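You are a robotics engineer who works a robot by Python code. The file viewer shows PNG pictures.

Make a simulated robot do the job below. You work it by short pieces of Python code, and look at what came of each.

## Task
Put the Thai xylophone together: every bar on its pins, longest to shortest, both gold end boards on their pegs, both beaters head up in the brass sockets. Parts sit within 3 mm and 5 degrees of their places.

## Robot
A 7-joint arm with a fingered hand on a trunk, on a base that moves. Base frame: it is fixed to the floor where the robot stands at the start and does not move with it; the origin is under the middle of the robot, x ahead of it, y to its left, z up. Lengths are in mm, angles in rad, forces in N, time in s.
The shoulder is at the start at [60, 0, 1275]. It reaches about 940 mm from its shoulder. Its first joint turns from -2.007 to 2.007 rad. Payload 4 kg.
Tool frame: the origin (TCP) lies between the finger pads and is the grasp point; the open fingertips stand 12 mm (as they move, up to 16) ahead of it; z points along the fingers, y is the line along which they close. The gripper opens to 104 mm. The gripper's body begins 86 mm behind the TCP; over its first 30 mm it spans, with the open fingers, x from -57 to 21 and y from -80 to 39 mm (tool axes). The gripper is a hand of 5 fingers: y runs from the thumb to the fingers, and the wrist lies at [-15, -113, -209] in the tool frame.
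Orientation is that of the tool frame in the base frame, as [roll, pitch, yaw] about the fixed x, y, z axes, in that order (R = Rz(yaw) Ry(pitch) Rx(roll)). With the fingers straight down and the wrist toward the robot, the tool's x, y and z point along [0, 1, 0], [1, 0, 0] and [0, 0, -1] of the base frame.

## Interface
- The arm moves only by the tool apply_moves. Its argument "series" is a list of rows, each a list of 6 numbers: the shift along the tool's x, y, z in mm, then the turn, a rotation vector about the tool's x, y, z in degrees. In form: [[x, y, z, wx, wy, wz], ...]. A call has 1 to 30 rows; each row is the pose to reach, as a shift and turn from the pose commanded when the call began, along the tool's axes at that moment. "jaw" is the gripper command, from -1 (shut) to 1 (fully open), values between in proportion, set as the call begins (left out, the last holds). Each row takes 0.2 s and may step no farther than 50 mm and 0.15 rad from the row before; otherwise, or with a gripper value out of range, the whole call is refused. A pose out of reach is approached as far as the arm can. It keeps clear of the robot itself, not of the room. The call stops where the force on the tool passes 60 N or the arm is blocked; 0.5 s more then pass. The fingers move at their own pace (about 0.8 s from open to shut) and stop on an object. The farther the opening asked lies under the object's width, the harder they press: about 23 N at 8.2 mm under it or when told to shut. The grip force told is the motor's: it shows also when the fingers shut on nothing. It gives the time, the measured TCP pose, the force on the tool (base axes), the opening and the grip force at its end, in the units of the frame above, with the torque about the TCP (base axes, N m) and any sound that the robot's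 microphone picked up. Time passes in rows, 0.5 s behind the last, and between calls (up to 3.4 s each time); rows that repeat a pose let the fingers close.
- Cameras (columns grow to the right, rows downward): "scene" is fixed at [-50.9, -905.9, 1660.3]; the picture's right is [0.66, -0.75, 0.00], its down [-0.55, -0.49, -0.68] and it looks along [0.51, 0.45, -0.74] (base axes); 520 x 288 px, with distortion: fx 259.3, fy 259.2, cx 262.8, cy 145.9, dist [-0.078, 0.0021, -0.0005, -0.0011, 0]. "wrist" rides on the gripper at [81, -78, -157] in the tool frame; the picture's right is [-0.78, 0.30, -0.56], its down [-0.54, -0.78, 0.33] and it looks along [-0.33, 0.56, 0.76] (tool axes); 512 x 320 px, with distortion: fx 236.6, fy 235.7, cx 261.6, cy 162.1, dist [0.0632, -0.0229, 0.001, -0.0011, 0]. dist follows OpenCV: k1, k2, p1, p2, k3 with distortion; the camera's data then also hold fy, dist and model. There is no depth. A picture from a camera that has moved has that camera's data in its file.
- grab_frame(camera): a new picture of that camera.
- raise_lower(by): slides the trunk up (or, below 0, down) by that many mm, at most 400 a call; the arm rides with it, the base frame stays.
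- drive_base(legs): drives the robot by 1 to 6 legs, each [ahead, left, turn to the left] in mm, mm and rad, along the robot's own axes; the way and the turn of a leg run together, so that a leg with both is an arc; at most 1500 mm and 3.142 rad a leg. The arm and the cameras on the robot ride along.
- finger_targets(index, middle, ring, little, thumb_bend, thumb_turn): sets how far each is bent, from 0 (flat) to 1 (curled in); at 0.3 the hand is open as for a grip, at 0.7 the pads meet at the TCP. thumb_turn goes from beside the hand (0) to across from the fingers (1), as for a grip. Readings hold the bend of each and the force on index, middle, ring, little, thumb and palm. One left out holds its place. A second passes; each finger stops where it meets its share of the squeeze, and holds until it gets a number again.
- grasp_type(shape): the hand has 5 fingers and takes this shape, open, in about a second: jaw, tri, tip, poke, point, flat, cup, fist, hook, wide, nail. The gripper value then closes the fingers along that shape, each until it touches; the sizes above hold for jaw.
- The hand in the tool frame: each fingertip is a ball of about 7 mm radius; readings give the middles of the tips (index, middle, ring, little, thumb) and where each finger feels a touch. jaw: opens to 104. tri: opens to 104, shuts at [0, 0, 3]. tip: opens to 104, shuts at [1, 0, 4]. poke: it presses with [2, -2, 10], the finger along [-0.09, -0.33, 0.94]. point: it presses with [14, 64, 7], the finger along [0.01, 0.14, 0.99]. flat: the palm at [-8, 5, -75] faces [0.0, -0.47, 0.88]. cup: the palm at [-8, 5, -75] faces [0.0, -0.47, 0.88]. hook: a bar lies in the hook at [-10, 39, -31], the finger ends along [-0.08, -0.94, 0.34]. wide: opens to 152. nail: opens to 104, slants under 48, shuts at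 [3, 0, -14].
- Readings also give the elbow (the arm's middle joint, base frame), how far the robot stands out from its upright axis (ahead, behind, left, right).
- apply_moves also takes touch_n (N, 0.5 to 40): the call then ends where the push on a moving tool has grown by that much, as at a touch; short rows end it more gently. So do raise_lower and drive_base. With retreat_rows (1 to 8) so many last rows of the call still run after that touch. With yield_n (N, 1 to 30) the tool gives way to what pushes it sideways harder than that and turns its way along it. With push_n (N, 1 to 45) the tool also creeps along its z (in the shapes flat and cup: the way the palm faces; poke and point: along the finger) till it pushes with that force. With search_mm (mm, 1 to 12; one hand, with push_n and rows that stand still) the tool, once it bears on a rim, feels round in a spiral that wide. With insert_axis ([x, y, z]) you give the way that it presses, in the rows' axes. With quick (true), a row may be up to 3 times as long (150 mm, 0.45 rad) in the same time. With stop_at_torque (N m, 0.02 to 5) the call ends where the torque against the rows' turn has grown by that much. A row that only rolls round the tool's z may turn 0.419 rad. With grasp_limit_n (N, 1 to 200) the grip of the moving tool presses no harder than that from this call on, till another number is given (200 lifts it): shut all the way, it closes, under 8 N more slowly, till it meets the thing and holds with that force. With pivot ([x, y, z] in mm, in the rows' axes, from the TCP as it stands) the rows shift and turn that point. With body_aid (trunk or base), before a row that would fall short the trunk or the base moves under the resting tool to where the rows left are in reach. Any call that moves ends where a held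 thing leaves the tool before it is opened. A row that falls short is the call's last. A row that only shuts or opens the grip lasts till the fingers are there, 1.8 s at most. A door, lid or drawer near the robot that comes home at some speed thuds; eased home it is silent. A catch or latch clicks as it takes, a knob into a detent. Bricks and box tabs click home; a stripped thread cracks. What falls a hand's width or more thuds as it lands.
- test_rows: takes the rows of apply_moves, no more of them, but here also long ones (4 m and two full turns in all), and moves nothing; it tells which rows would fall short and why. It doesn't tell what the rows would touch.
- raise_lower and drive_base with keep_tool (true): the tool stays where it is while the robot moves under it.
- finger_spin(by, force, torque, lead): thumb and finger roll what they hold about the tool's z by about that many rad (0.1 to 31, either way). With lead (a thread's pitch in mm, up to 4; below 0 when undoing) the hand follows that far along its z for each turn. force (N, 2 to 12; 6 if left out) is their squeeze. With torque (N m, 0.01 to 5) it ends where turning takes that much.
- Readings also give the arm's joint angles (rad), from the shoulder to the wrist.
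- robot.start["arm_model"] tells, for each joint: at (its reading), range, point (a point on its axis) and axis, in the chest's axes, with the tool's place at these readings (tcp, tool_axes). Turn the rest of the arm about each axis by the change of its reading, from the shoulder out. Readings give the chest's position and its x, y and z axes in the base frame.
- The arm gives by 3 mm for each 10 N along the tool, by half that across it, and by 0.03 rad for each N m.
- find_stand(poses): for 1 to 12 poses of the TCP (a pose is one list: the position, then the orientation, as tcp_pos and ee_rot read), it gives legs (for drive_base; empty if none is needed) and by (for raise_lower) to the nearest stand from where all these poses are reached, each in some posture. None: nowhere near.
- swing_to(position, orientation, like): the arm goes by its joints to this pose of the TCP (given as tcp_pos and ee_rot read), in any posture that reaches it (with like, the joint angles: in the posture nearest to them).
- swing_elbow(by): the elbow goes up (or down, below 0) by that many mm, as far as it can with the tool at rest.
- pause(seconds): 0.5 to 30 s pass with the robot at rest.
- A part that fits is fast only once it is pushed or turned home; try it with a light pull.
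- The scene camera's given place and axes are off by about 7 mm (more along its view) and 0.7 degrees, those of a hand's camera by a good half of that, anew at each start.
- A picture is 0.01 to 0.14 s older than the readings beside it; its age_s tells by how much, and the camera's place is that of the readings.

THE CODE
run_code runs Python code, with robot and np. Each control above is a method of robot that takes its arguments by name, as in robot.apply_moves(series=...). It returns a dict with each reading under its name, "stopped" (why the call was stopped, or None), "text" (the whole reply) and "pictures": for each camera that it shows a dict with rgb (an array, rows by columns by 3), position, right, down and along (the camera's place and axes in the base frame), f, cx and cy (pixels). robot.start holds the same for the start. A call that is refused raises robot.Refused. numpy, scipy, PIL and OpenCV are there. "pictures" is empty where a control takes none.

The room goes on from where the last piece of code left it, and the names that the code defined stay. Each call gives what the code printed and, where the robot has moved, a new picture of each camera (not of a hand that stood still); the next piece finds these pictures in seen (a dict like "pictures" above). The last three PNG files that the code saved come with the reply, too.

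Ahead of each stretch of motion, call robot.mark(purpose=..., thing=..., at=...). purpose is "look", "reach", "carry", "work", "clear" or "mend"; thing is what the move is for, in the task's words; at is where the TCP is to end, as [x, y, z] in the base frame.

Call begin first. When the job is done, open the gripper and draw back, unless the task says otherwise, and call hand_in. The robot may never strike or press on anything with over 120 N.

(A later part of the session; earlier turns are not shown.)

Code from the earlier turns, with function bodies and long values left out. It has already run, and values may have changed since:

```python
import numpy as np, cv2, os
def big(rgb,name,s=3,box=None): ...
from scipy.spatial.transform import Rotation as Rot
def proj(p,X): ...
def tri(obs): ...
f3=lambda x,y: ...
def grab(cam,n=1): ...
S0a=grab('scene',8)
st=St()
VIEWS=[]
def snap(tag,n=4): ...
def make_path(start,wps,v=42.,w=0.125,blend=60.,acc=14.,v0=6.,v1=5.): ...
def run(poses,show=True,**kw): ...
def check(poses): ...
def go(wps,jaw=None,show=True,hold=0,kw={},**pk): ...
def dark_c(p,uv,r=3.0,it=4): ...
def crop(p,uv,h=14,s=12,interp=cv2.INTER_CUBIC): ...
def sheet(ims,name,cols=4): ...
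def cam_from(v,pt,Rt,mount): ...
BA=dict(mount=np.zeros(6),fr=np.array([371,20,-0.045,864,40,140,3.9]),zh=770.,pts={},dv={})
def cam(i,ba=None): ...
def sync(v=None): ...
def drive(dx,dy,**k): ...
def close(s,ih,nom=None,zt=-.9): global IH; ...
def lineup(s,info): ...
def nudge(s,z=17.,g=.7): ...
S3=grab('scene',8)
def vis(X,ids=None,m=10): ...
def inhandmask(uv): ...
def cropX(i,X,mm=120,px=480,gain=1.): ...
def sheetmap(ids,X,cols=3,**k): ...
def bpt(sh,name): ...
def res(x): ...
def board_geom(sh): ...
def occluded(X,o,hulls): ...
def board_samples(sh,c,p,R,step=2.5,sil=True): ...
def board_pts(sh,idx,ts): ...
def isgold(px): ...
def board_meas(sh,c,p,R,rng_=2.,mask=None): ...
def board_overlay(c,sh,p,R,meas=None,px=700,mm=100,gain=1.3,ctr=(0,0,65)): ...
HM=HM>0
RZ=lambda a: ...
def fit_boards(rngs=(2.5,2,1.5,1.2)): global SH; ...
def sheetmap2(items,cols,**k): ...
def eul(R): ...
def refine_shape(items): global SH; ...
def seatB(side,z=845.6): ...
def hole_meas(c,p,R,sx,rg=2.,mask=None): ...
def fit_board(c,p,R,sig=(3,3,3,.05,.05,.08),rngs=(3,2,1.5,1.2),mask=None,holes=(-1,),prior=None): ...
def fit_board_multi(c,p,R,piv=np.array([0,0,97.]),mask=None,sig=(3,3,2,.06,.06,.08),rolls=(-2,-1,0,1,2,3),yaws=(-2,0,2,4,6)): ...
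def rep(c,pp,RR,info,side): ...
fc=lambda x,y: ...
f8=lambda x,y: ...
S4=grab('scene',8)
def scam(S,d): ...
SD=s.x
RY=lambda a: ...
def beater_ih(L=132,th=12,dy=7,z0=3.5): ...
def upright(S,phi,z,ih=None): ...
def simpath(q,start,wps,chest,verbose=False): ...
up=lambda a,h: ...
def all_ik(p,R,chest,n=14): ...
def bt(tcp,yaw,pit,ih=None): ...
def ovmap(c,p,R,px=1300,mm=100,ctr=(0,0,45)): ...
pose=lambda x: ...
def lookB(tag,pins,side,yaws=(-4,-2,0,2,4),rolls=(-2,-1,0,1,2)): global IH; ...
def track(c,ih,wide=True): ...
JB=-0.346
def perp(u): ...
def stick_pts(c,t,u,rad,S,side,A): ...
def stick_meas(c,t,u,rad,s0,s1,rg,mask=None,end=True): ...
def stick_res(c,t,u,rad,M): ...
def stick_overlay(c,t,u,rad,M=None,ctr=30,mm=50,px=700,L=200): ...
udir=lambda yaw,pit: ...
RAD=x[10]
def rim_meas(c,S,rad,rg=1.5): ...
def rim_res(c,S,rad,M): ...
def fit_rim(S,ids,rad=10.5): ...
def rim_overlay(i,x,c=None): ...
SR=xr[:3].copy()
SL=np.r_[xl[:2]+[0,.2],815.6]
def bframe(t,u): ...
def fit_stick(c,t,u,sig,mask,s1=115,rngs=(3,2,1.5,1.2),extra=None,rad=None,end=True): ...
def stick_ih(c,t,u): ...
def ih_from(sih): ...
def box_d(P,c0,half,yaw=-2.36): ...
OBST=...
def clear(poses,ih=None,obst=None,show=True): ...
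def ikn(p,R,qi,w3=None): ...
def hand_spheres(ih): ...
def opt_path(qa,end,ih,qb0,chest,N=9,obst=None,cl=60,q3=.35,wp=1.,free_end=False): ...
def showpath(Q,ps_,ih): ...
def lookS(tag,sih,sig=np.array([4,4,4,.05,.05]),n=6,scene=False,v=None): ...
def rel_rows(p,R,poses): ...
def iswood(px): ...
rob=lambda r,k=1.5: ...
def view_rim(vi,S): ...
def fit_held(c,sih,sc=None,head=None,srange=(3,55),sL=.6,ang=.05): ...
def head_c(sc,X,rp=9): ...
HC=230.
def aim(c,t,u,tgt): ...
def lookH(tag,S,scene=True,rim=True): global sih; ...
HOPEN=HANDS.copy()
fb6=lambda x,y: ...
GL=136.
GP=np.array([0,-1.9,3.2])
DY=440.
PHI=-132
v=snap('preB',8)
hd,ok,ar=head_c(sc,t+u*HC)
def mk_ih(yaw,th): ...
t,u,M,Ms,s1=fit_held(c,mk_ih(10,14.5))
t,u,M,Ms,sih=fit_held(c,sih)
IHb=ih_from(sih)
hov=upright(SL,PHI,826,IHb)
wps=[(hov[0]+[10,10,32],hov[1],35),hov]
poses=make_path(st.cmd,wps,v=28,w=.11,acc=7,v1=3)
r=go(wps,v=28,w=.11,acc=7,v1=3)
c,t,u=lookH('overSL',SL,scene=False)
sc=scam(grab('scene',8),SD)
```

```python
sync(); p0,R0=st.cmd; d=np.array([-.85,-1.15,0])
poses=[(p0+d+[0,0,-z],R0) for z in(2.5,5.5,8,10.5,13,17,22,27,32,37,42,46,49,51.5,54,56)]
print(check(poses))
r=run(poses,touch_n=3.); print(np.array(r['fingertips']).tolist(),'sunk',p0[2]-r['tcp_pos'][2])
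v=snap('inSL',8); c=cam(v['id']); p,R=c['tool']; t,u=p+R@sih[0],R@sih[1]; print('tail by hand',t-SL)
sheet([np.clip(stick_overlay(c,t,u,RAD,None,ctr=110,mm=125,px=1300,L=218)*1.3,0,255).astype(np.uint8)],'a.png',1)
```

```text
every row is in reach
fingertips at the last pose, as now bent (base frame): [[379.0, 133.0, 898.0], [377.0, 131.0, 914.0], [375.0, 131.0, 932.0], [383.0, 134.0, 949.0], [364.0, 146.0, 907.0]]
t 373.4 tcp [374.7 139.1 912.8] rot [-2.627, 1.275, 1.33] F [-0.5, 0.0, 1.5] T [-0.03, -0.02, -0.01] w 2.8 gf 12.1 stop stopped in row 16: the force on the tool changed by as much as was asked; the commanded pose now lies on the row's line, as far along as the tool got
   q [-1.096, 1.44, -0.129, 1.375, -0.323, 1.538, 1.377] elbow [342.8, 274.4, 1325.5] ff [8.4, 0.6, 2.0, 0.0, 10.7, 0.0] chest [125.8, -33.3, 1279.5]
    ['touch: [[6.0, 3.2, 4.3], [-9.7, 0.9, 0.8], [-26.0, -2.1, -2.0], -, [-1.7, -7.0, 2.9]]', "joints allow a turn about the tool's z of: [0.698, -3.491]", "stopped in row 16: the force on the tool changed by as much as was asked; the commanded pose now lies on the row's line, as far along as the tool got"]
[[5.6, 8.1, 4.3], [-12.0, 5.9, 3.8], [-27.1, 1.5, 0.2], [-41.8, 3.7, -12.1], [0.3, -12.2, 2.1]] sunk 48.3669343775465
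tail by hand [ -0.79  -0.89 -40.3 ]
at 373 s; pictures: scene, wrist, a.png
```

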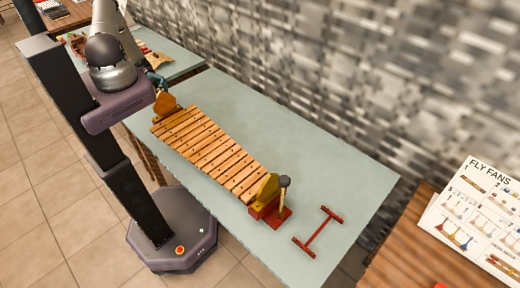

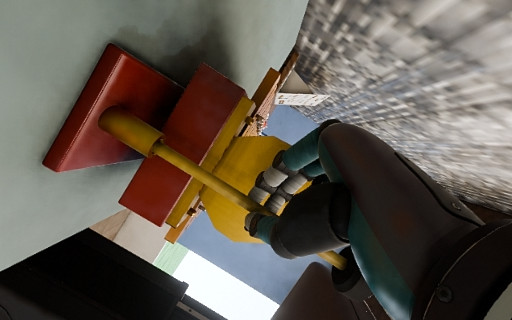

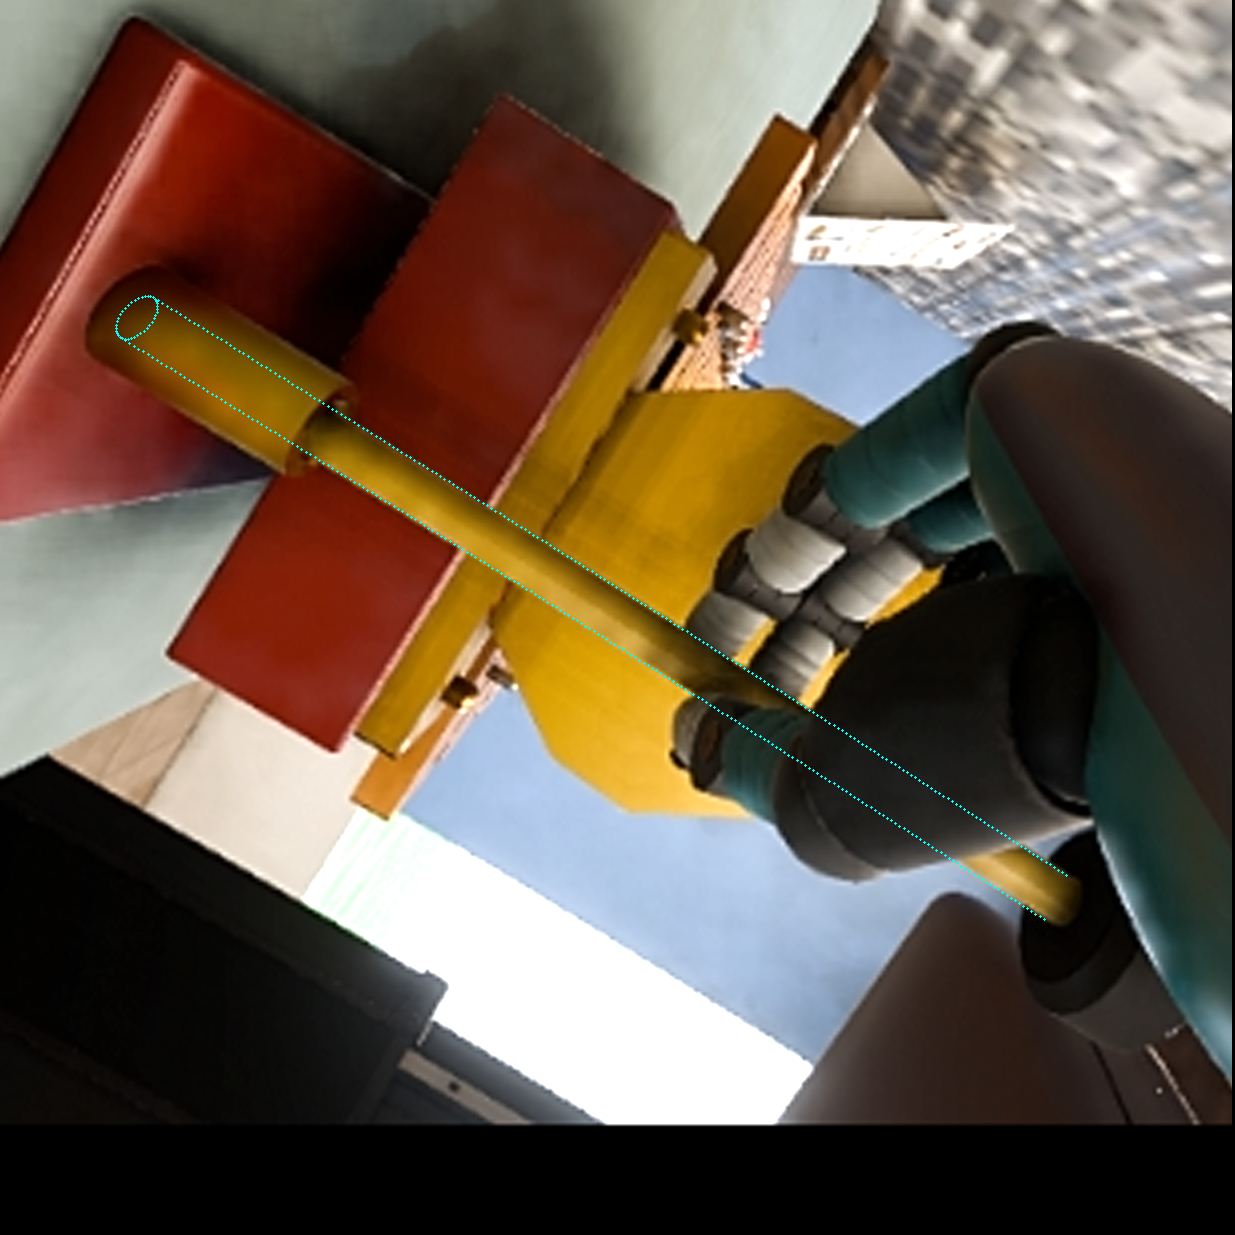

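```python
OBST['beatL']=([372.7,138.3,880],[6,6,115]); OBST['headL']=([372.7,138.3,1003],[21,21,13]); HANDS=HOPEN
sync(); p0,R0=st.cmd; back=-R0[:,2].copy(); back[2]=0; back/=np.linalg.norm(back); ret=(p0+back*60+[0,0,8],R0)
KP=np.array([[372.7,138.3,1005],[372.7,138.3,815],[370,79,985],[245,30,860],[492,20,860],[270,-533,860],[421,-539,860],[343,-591,985],[341,-651,1005]])
side=np.cross([0,0,1.],-back); best=[]
for dx,dy,dz in((130,90,130),(170,70,130),(170,110,100),(200,40,140)):
    for pit in(0,10,20,30):
        for yw in(-20,-10,0,10,20):
            R=RZ(yw)@Rot.from_rotvec(side*np.radians(pit)).as_matrix()@R0; p=p0+[dx,dy,dz]; cc=cam_from(VIEWS[-1],p,R,BA['mount']); uv=proj(cc,KP)
            ok=[(5<a<506 and 5<b<314 and not HM[int(b),int(a)]) for a,b in uv]; best.append((-sum(ok),abs(pit)+abs(yw),dx,dy,dz,pit,yw,ok,p,R))
best.sort(key=lambda a:a[:2])
for b in best[:5]: print(b[:8])
fin=(best[0][8],best[0][9]); poses=make_path(st.cmd,[(*ret,25),fin],v=36,w=.12,acc=10,v0=4); clear(poses[2:]); print(len(poses),check(poses)); print(np.round([a[0] for a in poses]))
```

```text
(-9, 0, 130, 90, 130, 0, 0, [True, True, True, True, True, True, True, True, True])
(-9, 0, 170, 70, 130, 0, 0, [True, True, True, True, True, True, True, True, True])
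(-9, 0, 170, 110, 100, 0, 0, [True, True, True, True, True, True, True, True, True])
(-9, 10, 130, 90, 130, 0, -10, [True, True, True, True, True, True, True, True, True])
(-9, 10, 130, 90, 130, 0, 10, [True, True, True, True, True, True, True, True, True])
{'boardL': (61, 0, 2), 'blockL': (69, 0, 0), 'poles': (88, 2, 14), 'beatL': (40, 0, 4), 'headL': (42, 0, 3)}
9 every row is in reach
fingertips at the last pose, as now bent (base frame): [[509.0, 224.0, 1033.0], [506.0, 220.0, 1051.0], [505.0, 221.0, 1067.0], [513.0, 224.0, 1084.0], [493.0, 237.0, 1042.0]]
[[ 381.  146.  913.]
 [ 394.  159.  915.]
 [ 413.  177.  921.]
 [ 433.  191.  942.]
 [ 453.  202.  970.]
 [ 473.  212.  997.]
 [ 489.  221. 1019.]
 [ 500.  227. 1034.]
 [ 505.  229. 1042.]]
at 373 s; pictures: scene, wrist
```

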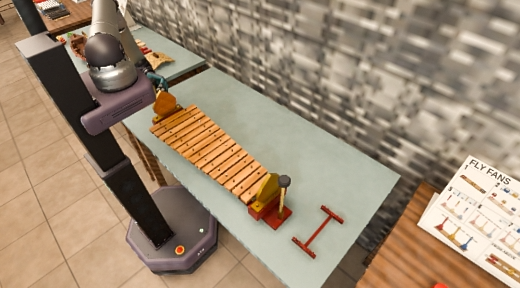

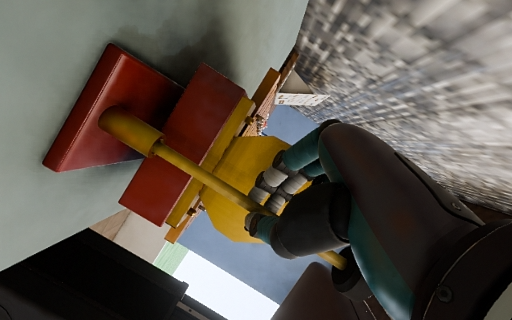

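```python
robot.mark(purpose='clear',thing='beater',at=[float(a) for a in fin[0]])
r=run([(p0,R0)]*2+make_path(st.cmd,[ret],v=30,acc=10,v0=4,v1=14),jaw=JB); assert not r['stopped']
r=go([fin],jaw=1.,v=36,acc=10,v0=14)
v=snap('final',8); c=cam(v['id']); big(v['rgb'],'a.png',3)
S5=grab('scene',8); big(S5['rgb'],'b.png',6,box=(120,50,370,280))
```

```text
t 375.9 tcp [416.5 183.2 919. ] rot [-2.627, 1.275, 1.33] F [-0.2, -0.1, -0.4] T [-0.01, -0.01, 0.01] w 31.4 gf 0.0 stop None
   q [-1.066, 1.491, -0.15, 1.148, -0.34, 1.695, 1.295] elbow [350.2, 270.3, 1309.7] ff [0.0, 0.0, 0.1, 0.0, 0.0, 0.0] chest [126.0, -33.1, 1279.5]
    ["joints allow a turn about the tool's z of: [0.349, -3.142]"]
t 377.8 tcp [ 505.1  231.7 1042.6] rot [-2.63, 1.273, 1.327] F [-0.2, 0.5, 0.0] T [-0.02, -0.03, 0.01] w 98.0 gf 0.2 stop None
   q [-0.998, 1.368, -0.222, 0.915, -0.438, 1.965, 1.051] elbow [369.2, 256.0, 1348.0] ff [0.0, 0.1, 0.0, 0.0, 0.1, 0.1] chest [126.3, -33.1, 1279.5]
    ["joints allow a turn about the tool's z of: [0.0, -2.618]"]
at 378 s; pictures: scene, wrist, a.png, b.png
```

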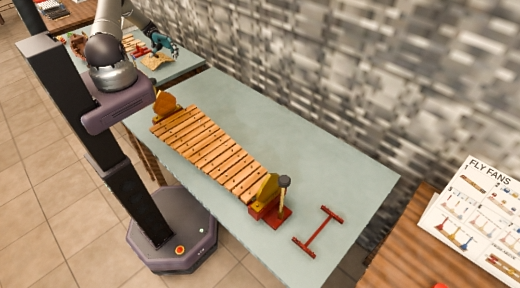

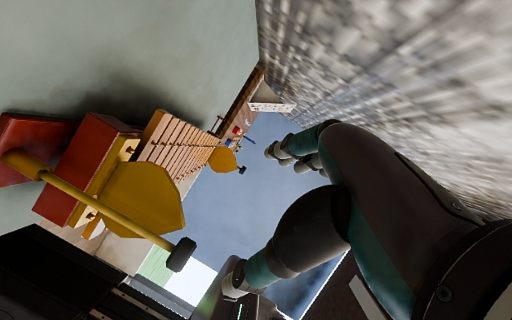

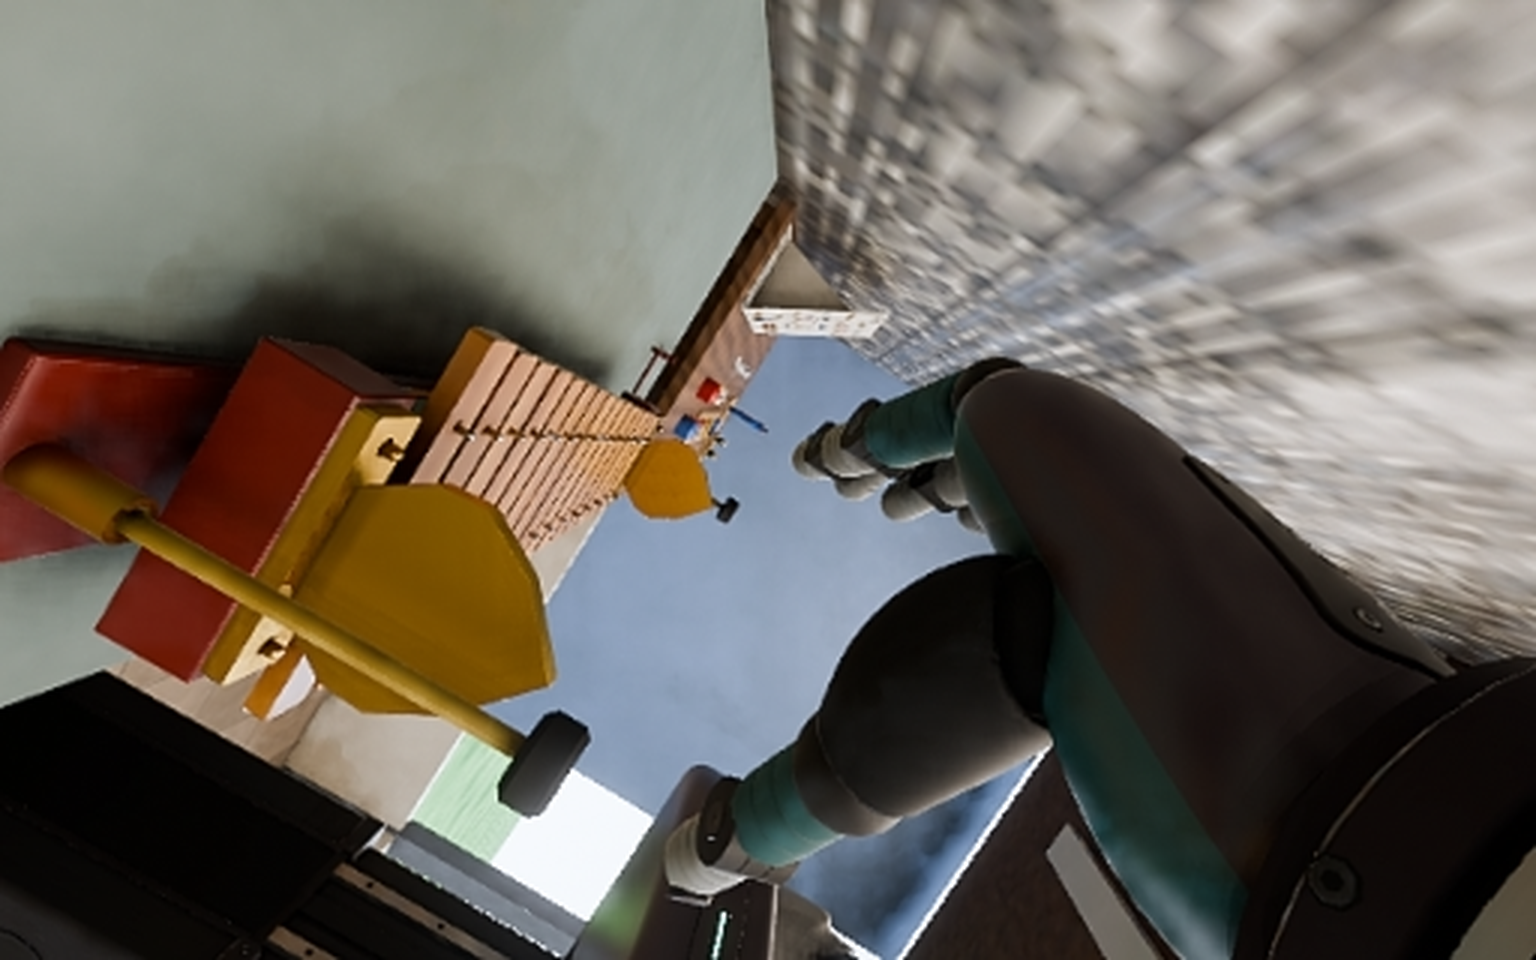

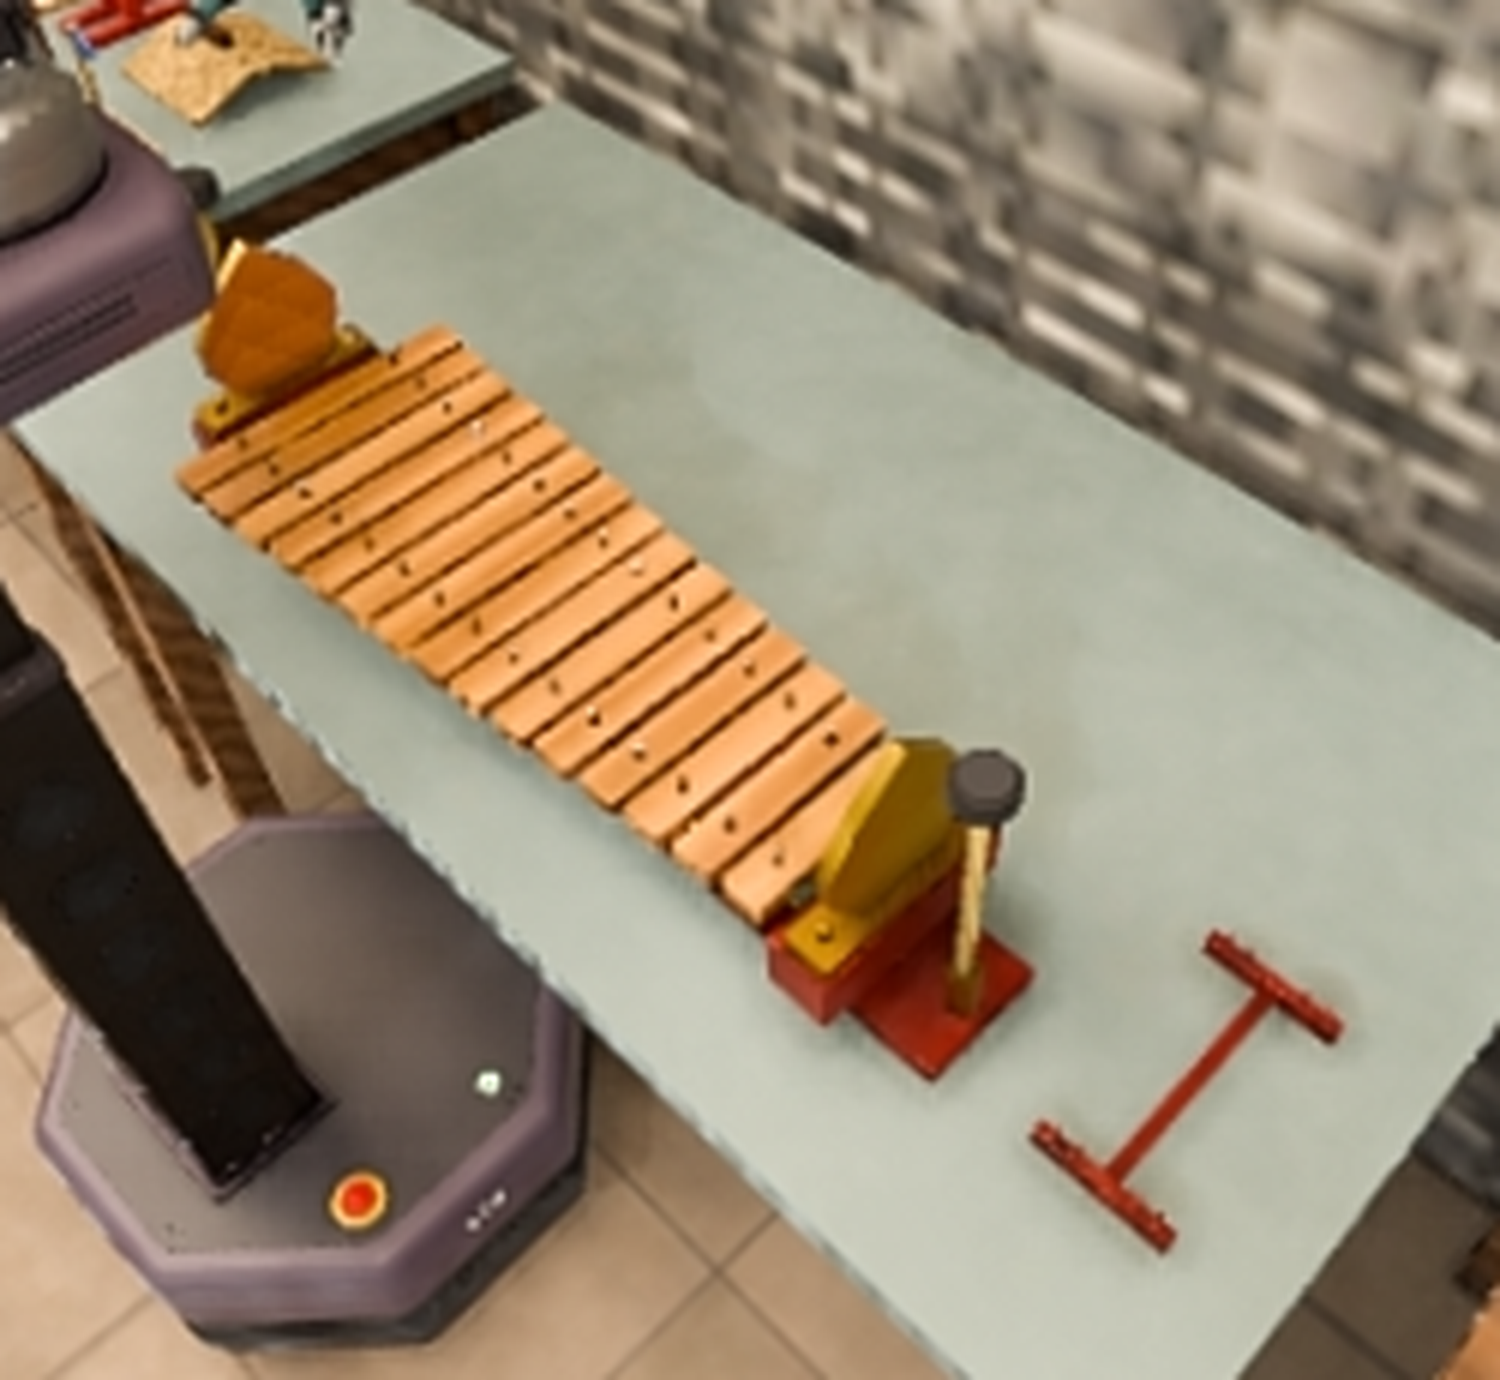

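```python
sc=scam(S5,SD); f6=lambda x,y:np.array([120+(x+.5)/6-.5,50+(y+.5)/6-.5])
vp=[v['id'] for v in VIEWS if v['tag']=='preB'][0]
hR,e=tri([(sc,head_c(sc,SR+[0,0,188])[0]),(c,f3(728,509)),(cam(vp),dark_c(cam(vp),np.array([205.5,208.]),9))]); print('right head',np.round(hR,1),np.round(e,2),'lean',np.degrees(np.arctan2(np.linalg.norm(hR[:2]-SR[:2]),hR[2]-795)).round(1))
hL,e=tri([(sc,f6(188,190)),(c,f3(544,764))]); print('left head',np.round(hL,1),np.round(e,2),'lean',np.degrees(np.arctan2(np.linalg.norm(hL[:2]-SL[:2]),hL[2]-795)).round(1))
t,u,M,info=fit_stick(c,np.r_[SL[:2],774.5],np.array([0,0,1.]),np.array([.7,.7,.01,.05,.05]),None,s1=205,end=False,rngs=(4,3,2,1.2)); print(t-SL,np.degrees(u[:2]),info)
pp,RR,info=fit_board(c,*seatB('L'),sig=(2,2,1,.01,.01,.03),mask=HM,holes=()); print('left board',pp-seatB('L')[0],eul(RR),info['inl'],info['n'])
pp,RR,info=fit_board(cam(133),*seatB('R'),sig=(2,2,1,.01,.01,.03),mask=HM,holes=()); print('right board',pp-seatB('R')[0],eul(RR),info['inl'],info['n'])
sheet([crop(S,np.array([310.,225]),42,8) for S in(S4,S5)]+[stick_overlay(c,t,u,RAD,None,ctr=120,mm=150,px=800,L=218)],'a.png',3)
```

```text
right head [ 342.2 -651.7 1004.3] [0.37 0.05 0.48] lean 0.4
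left head [ 372.5  142.4 1005.7] [0.26 1.  ] lean 1.1
[ -0.33   1.21 -41.1 ] [-0.54 -0.72] {'n': 115, 'inl': 100, 'med': 0.16, 'sd': array([0.79, 1.17, 0.01, 0.96, 0.64])}
left board [ 0.44 -0.96 -1.  ] [-0.89  0.21 -2.02] 100 133
right board [ 0.58  1.28 -1.72] [-0.08  0.18 -1.96] 121 139
at 378 s; pictures: none, as the robot has not moved
```

```python
sheet([crop(S,np.array([310.,225]),42,8) for S in(S3,S5)],'final_rack.png',2)
print(np.abs(S5['rgb'][:, 400:].astype(int)-S0a['rgb'][:,400:].astype(int)).mean())
sheet([crop(S,np.array([130.,45]),45,7) for S in(S0a,S5)],'final_left.png',2)
```

```text
0.5920524691358025
at 378 s; pictures: final_rack.png, final_left.png
```

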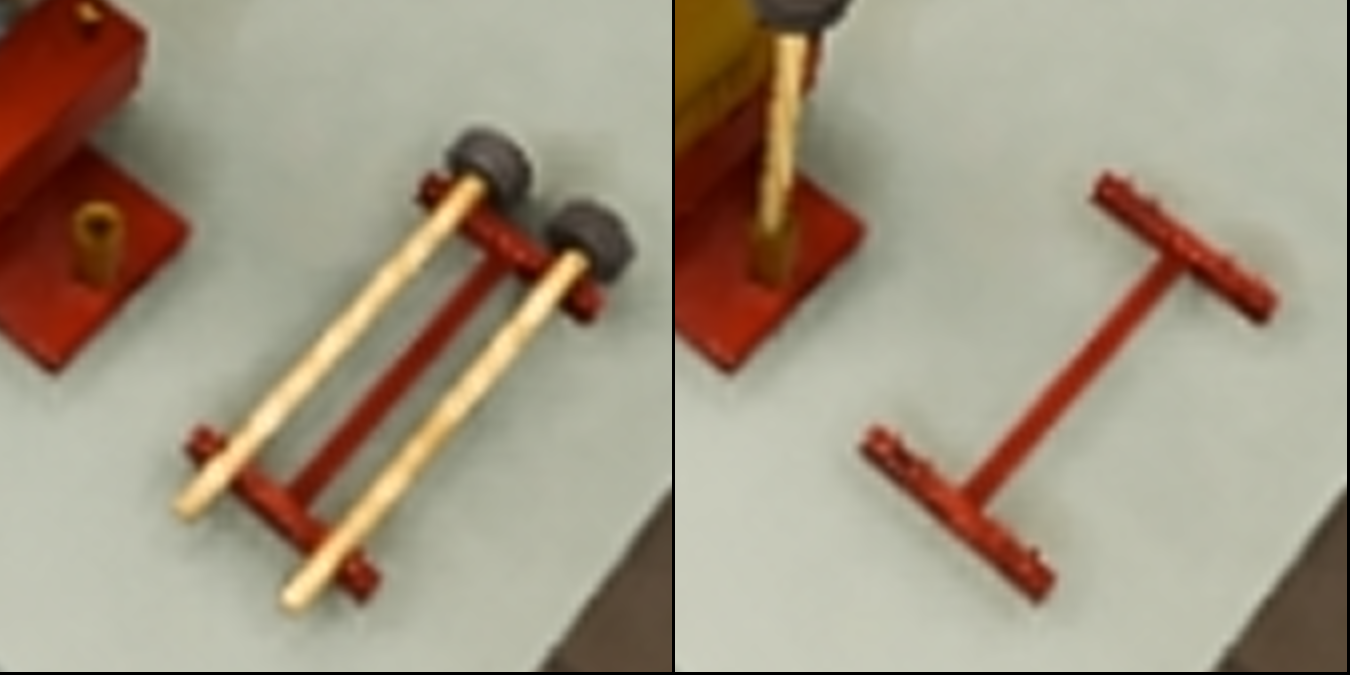

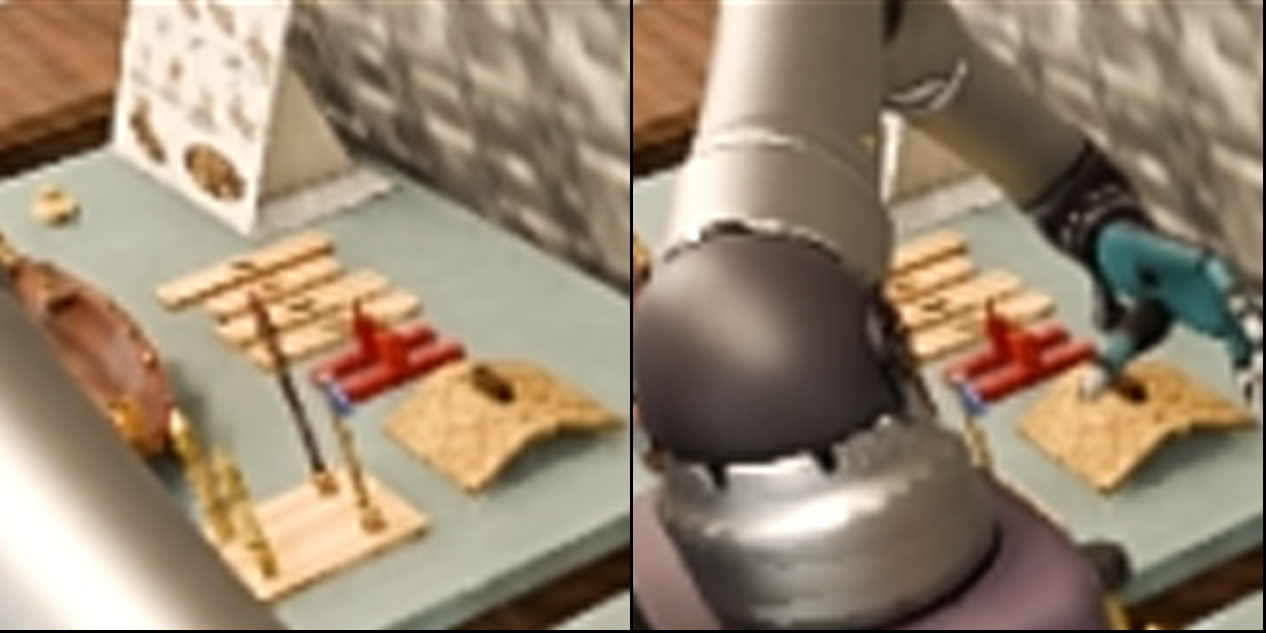

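Request:
hand_in()

```text
Handed in.
```

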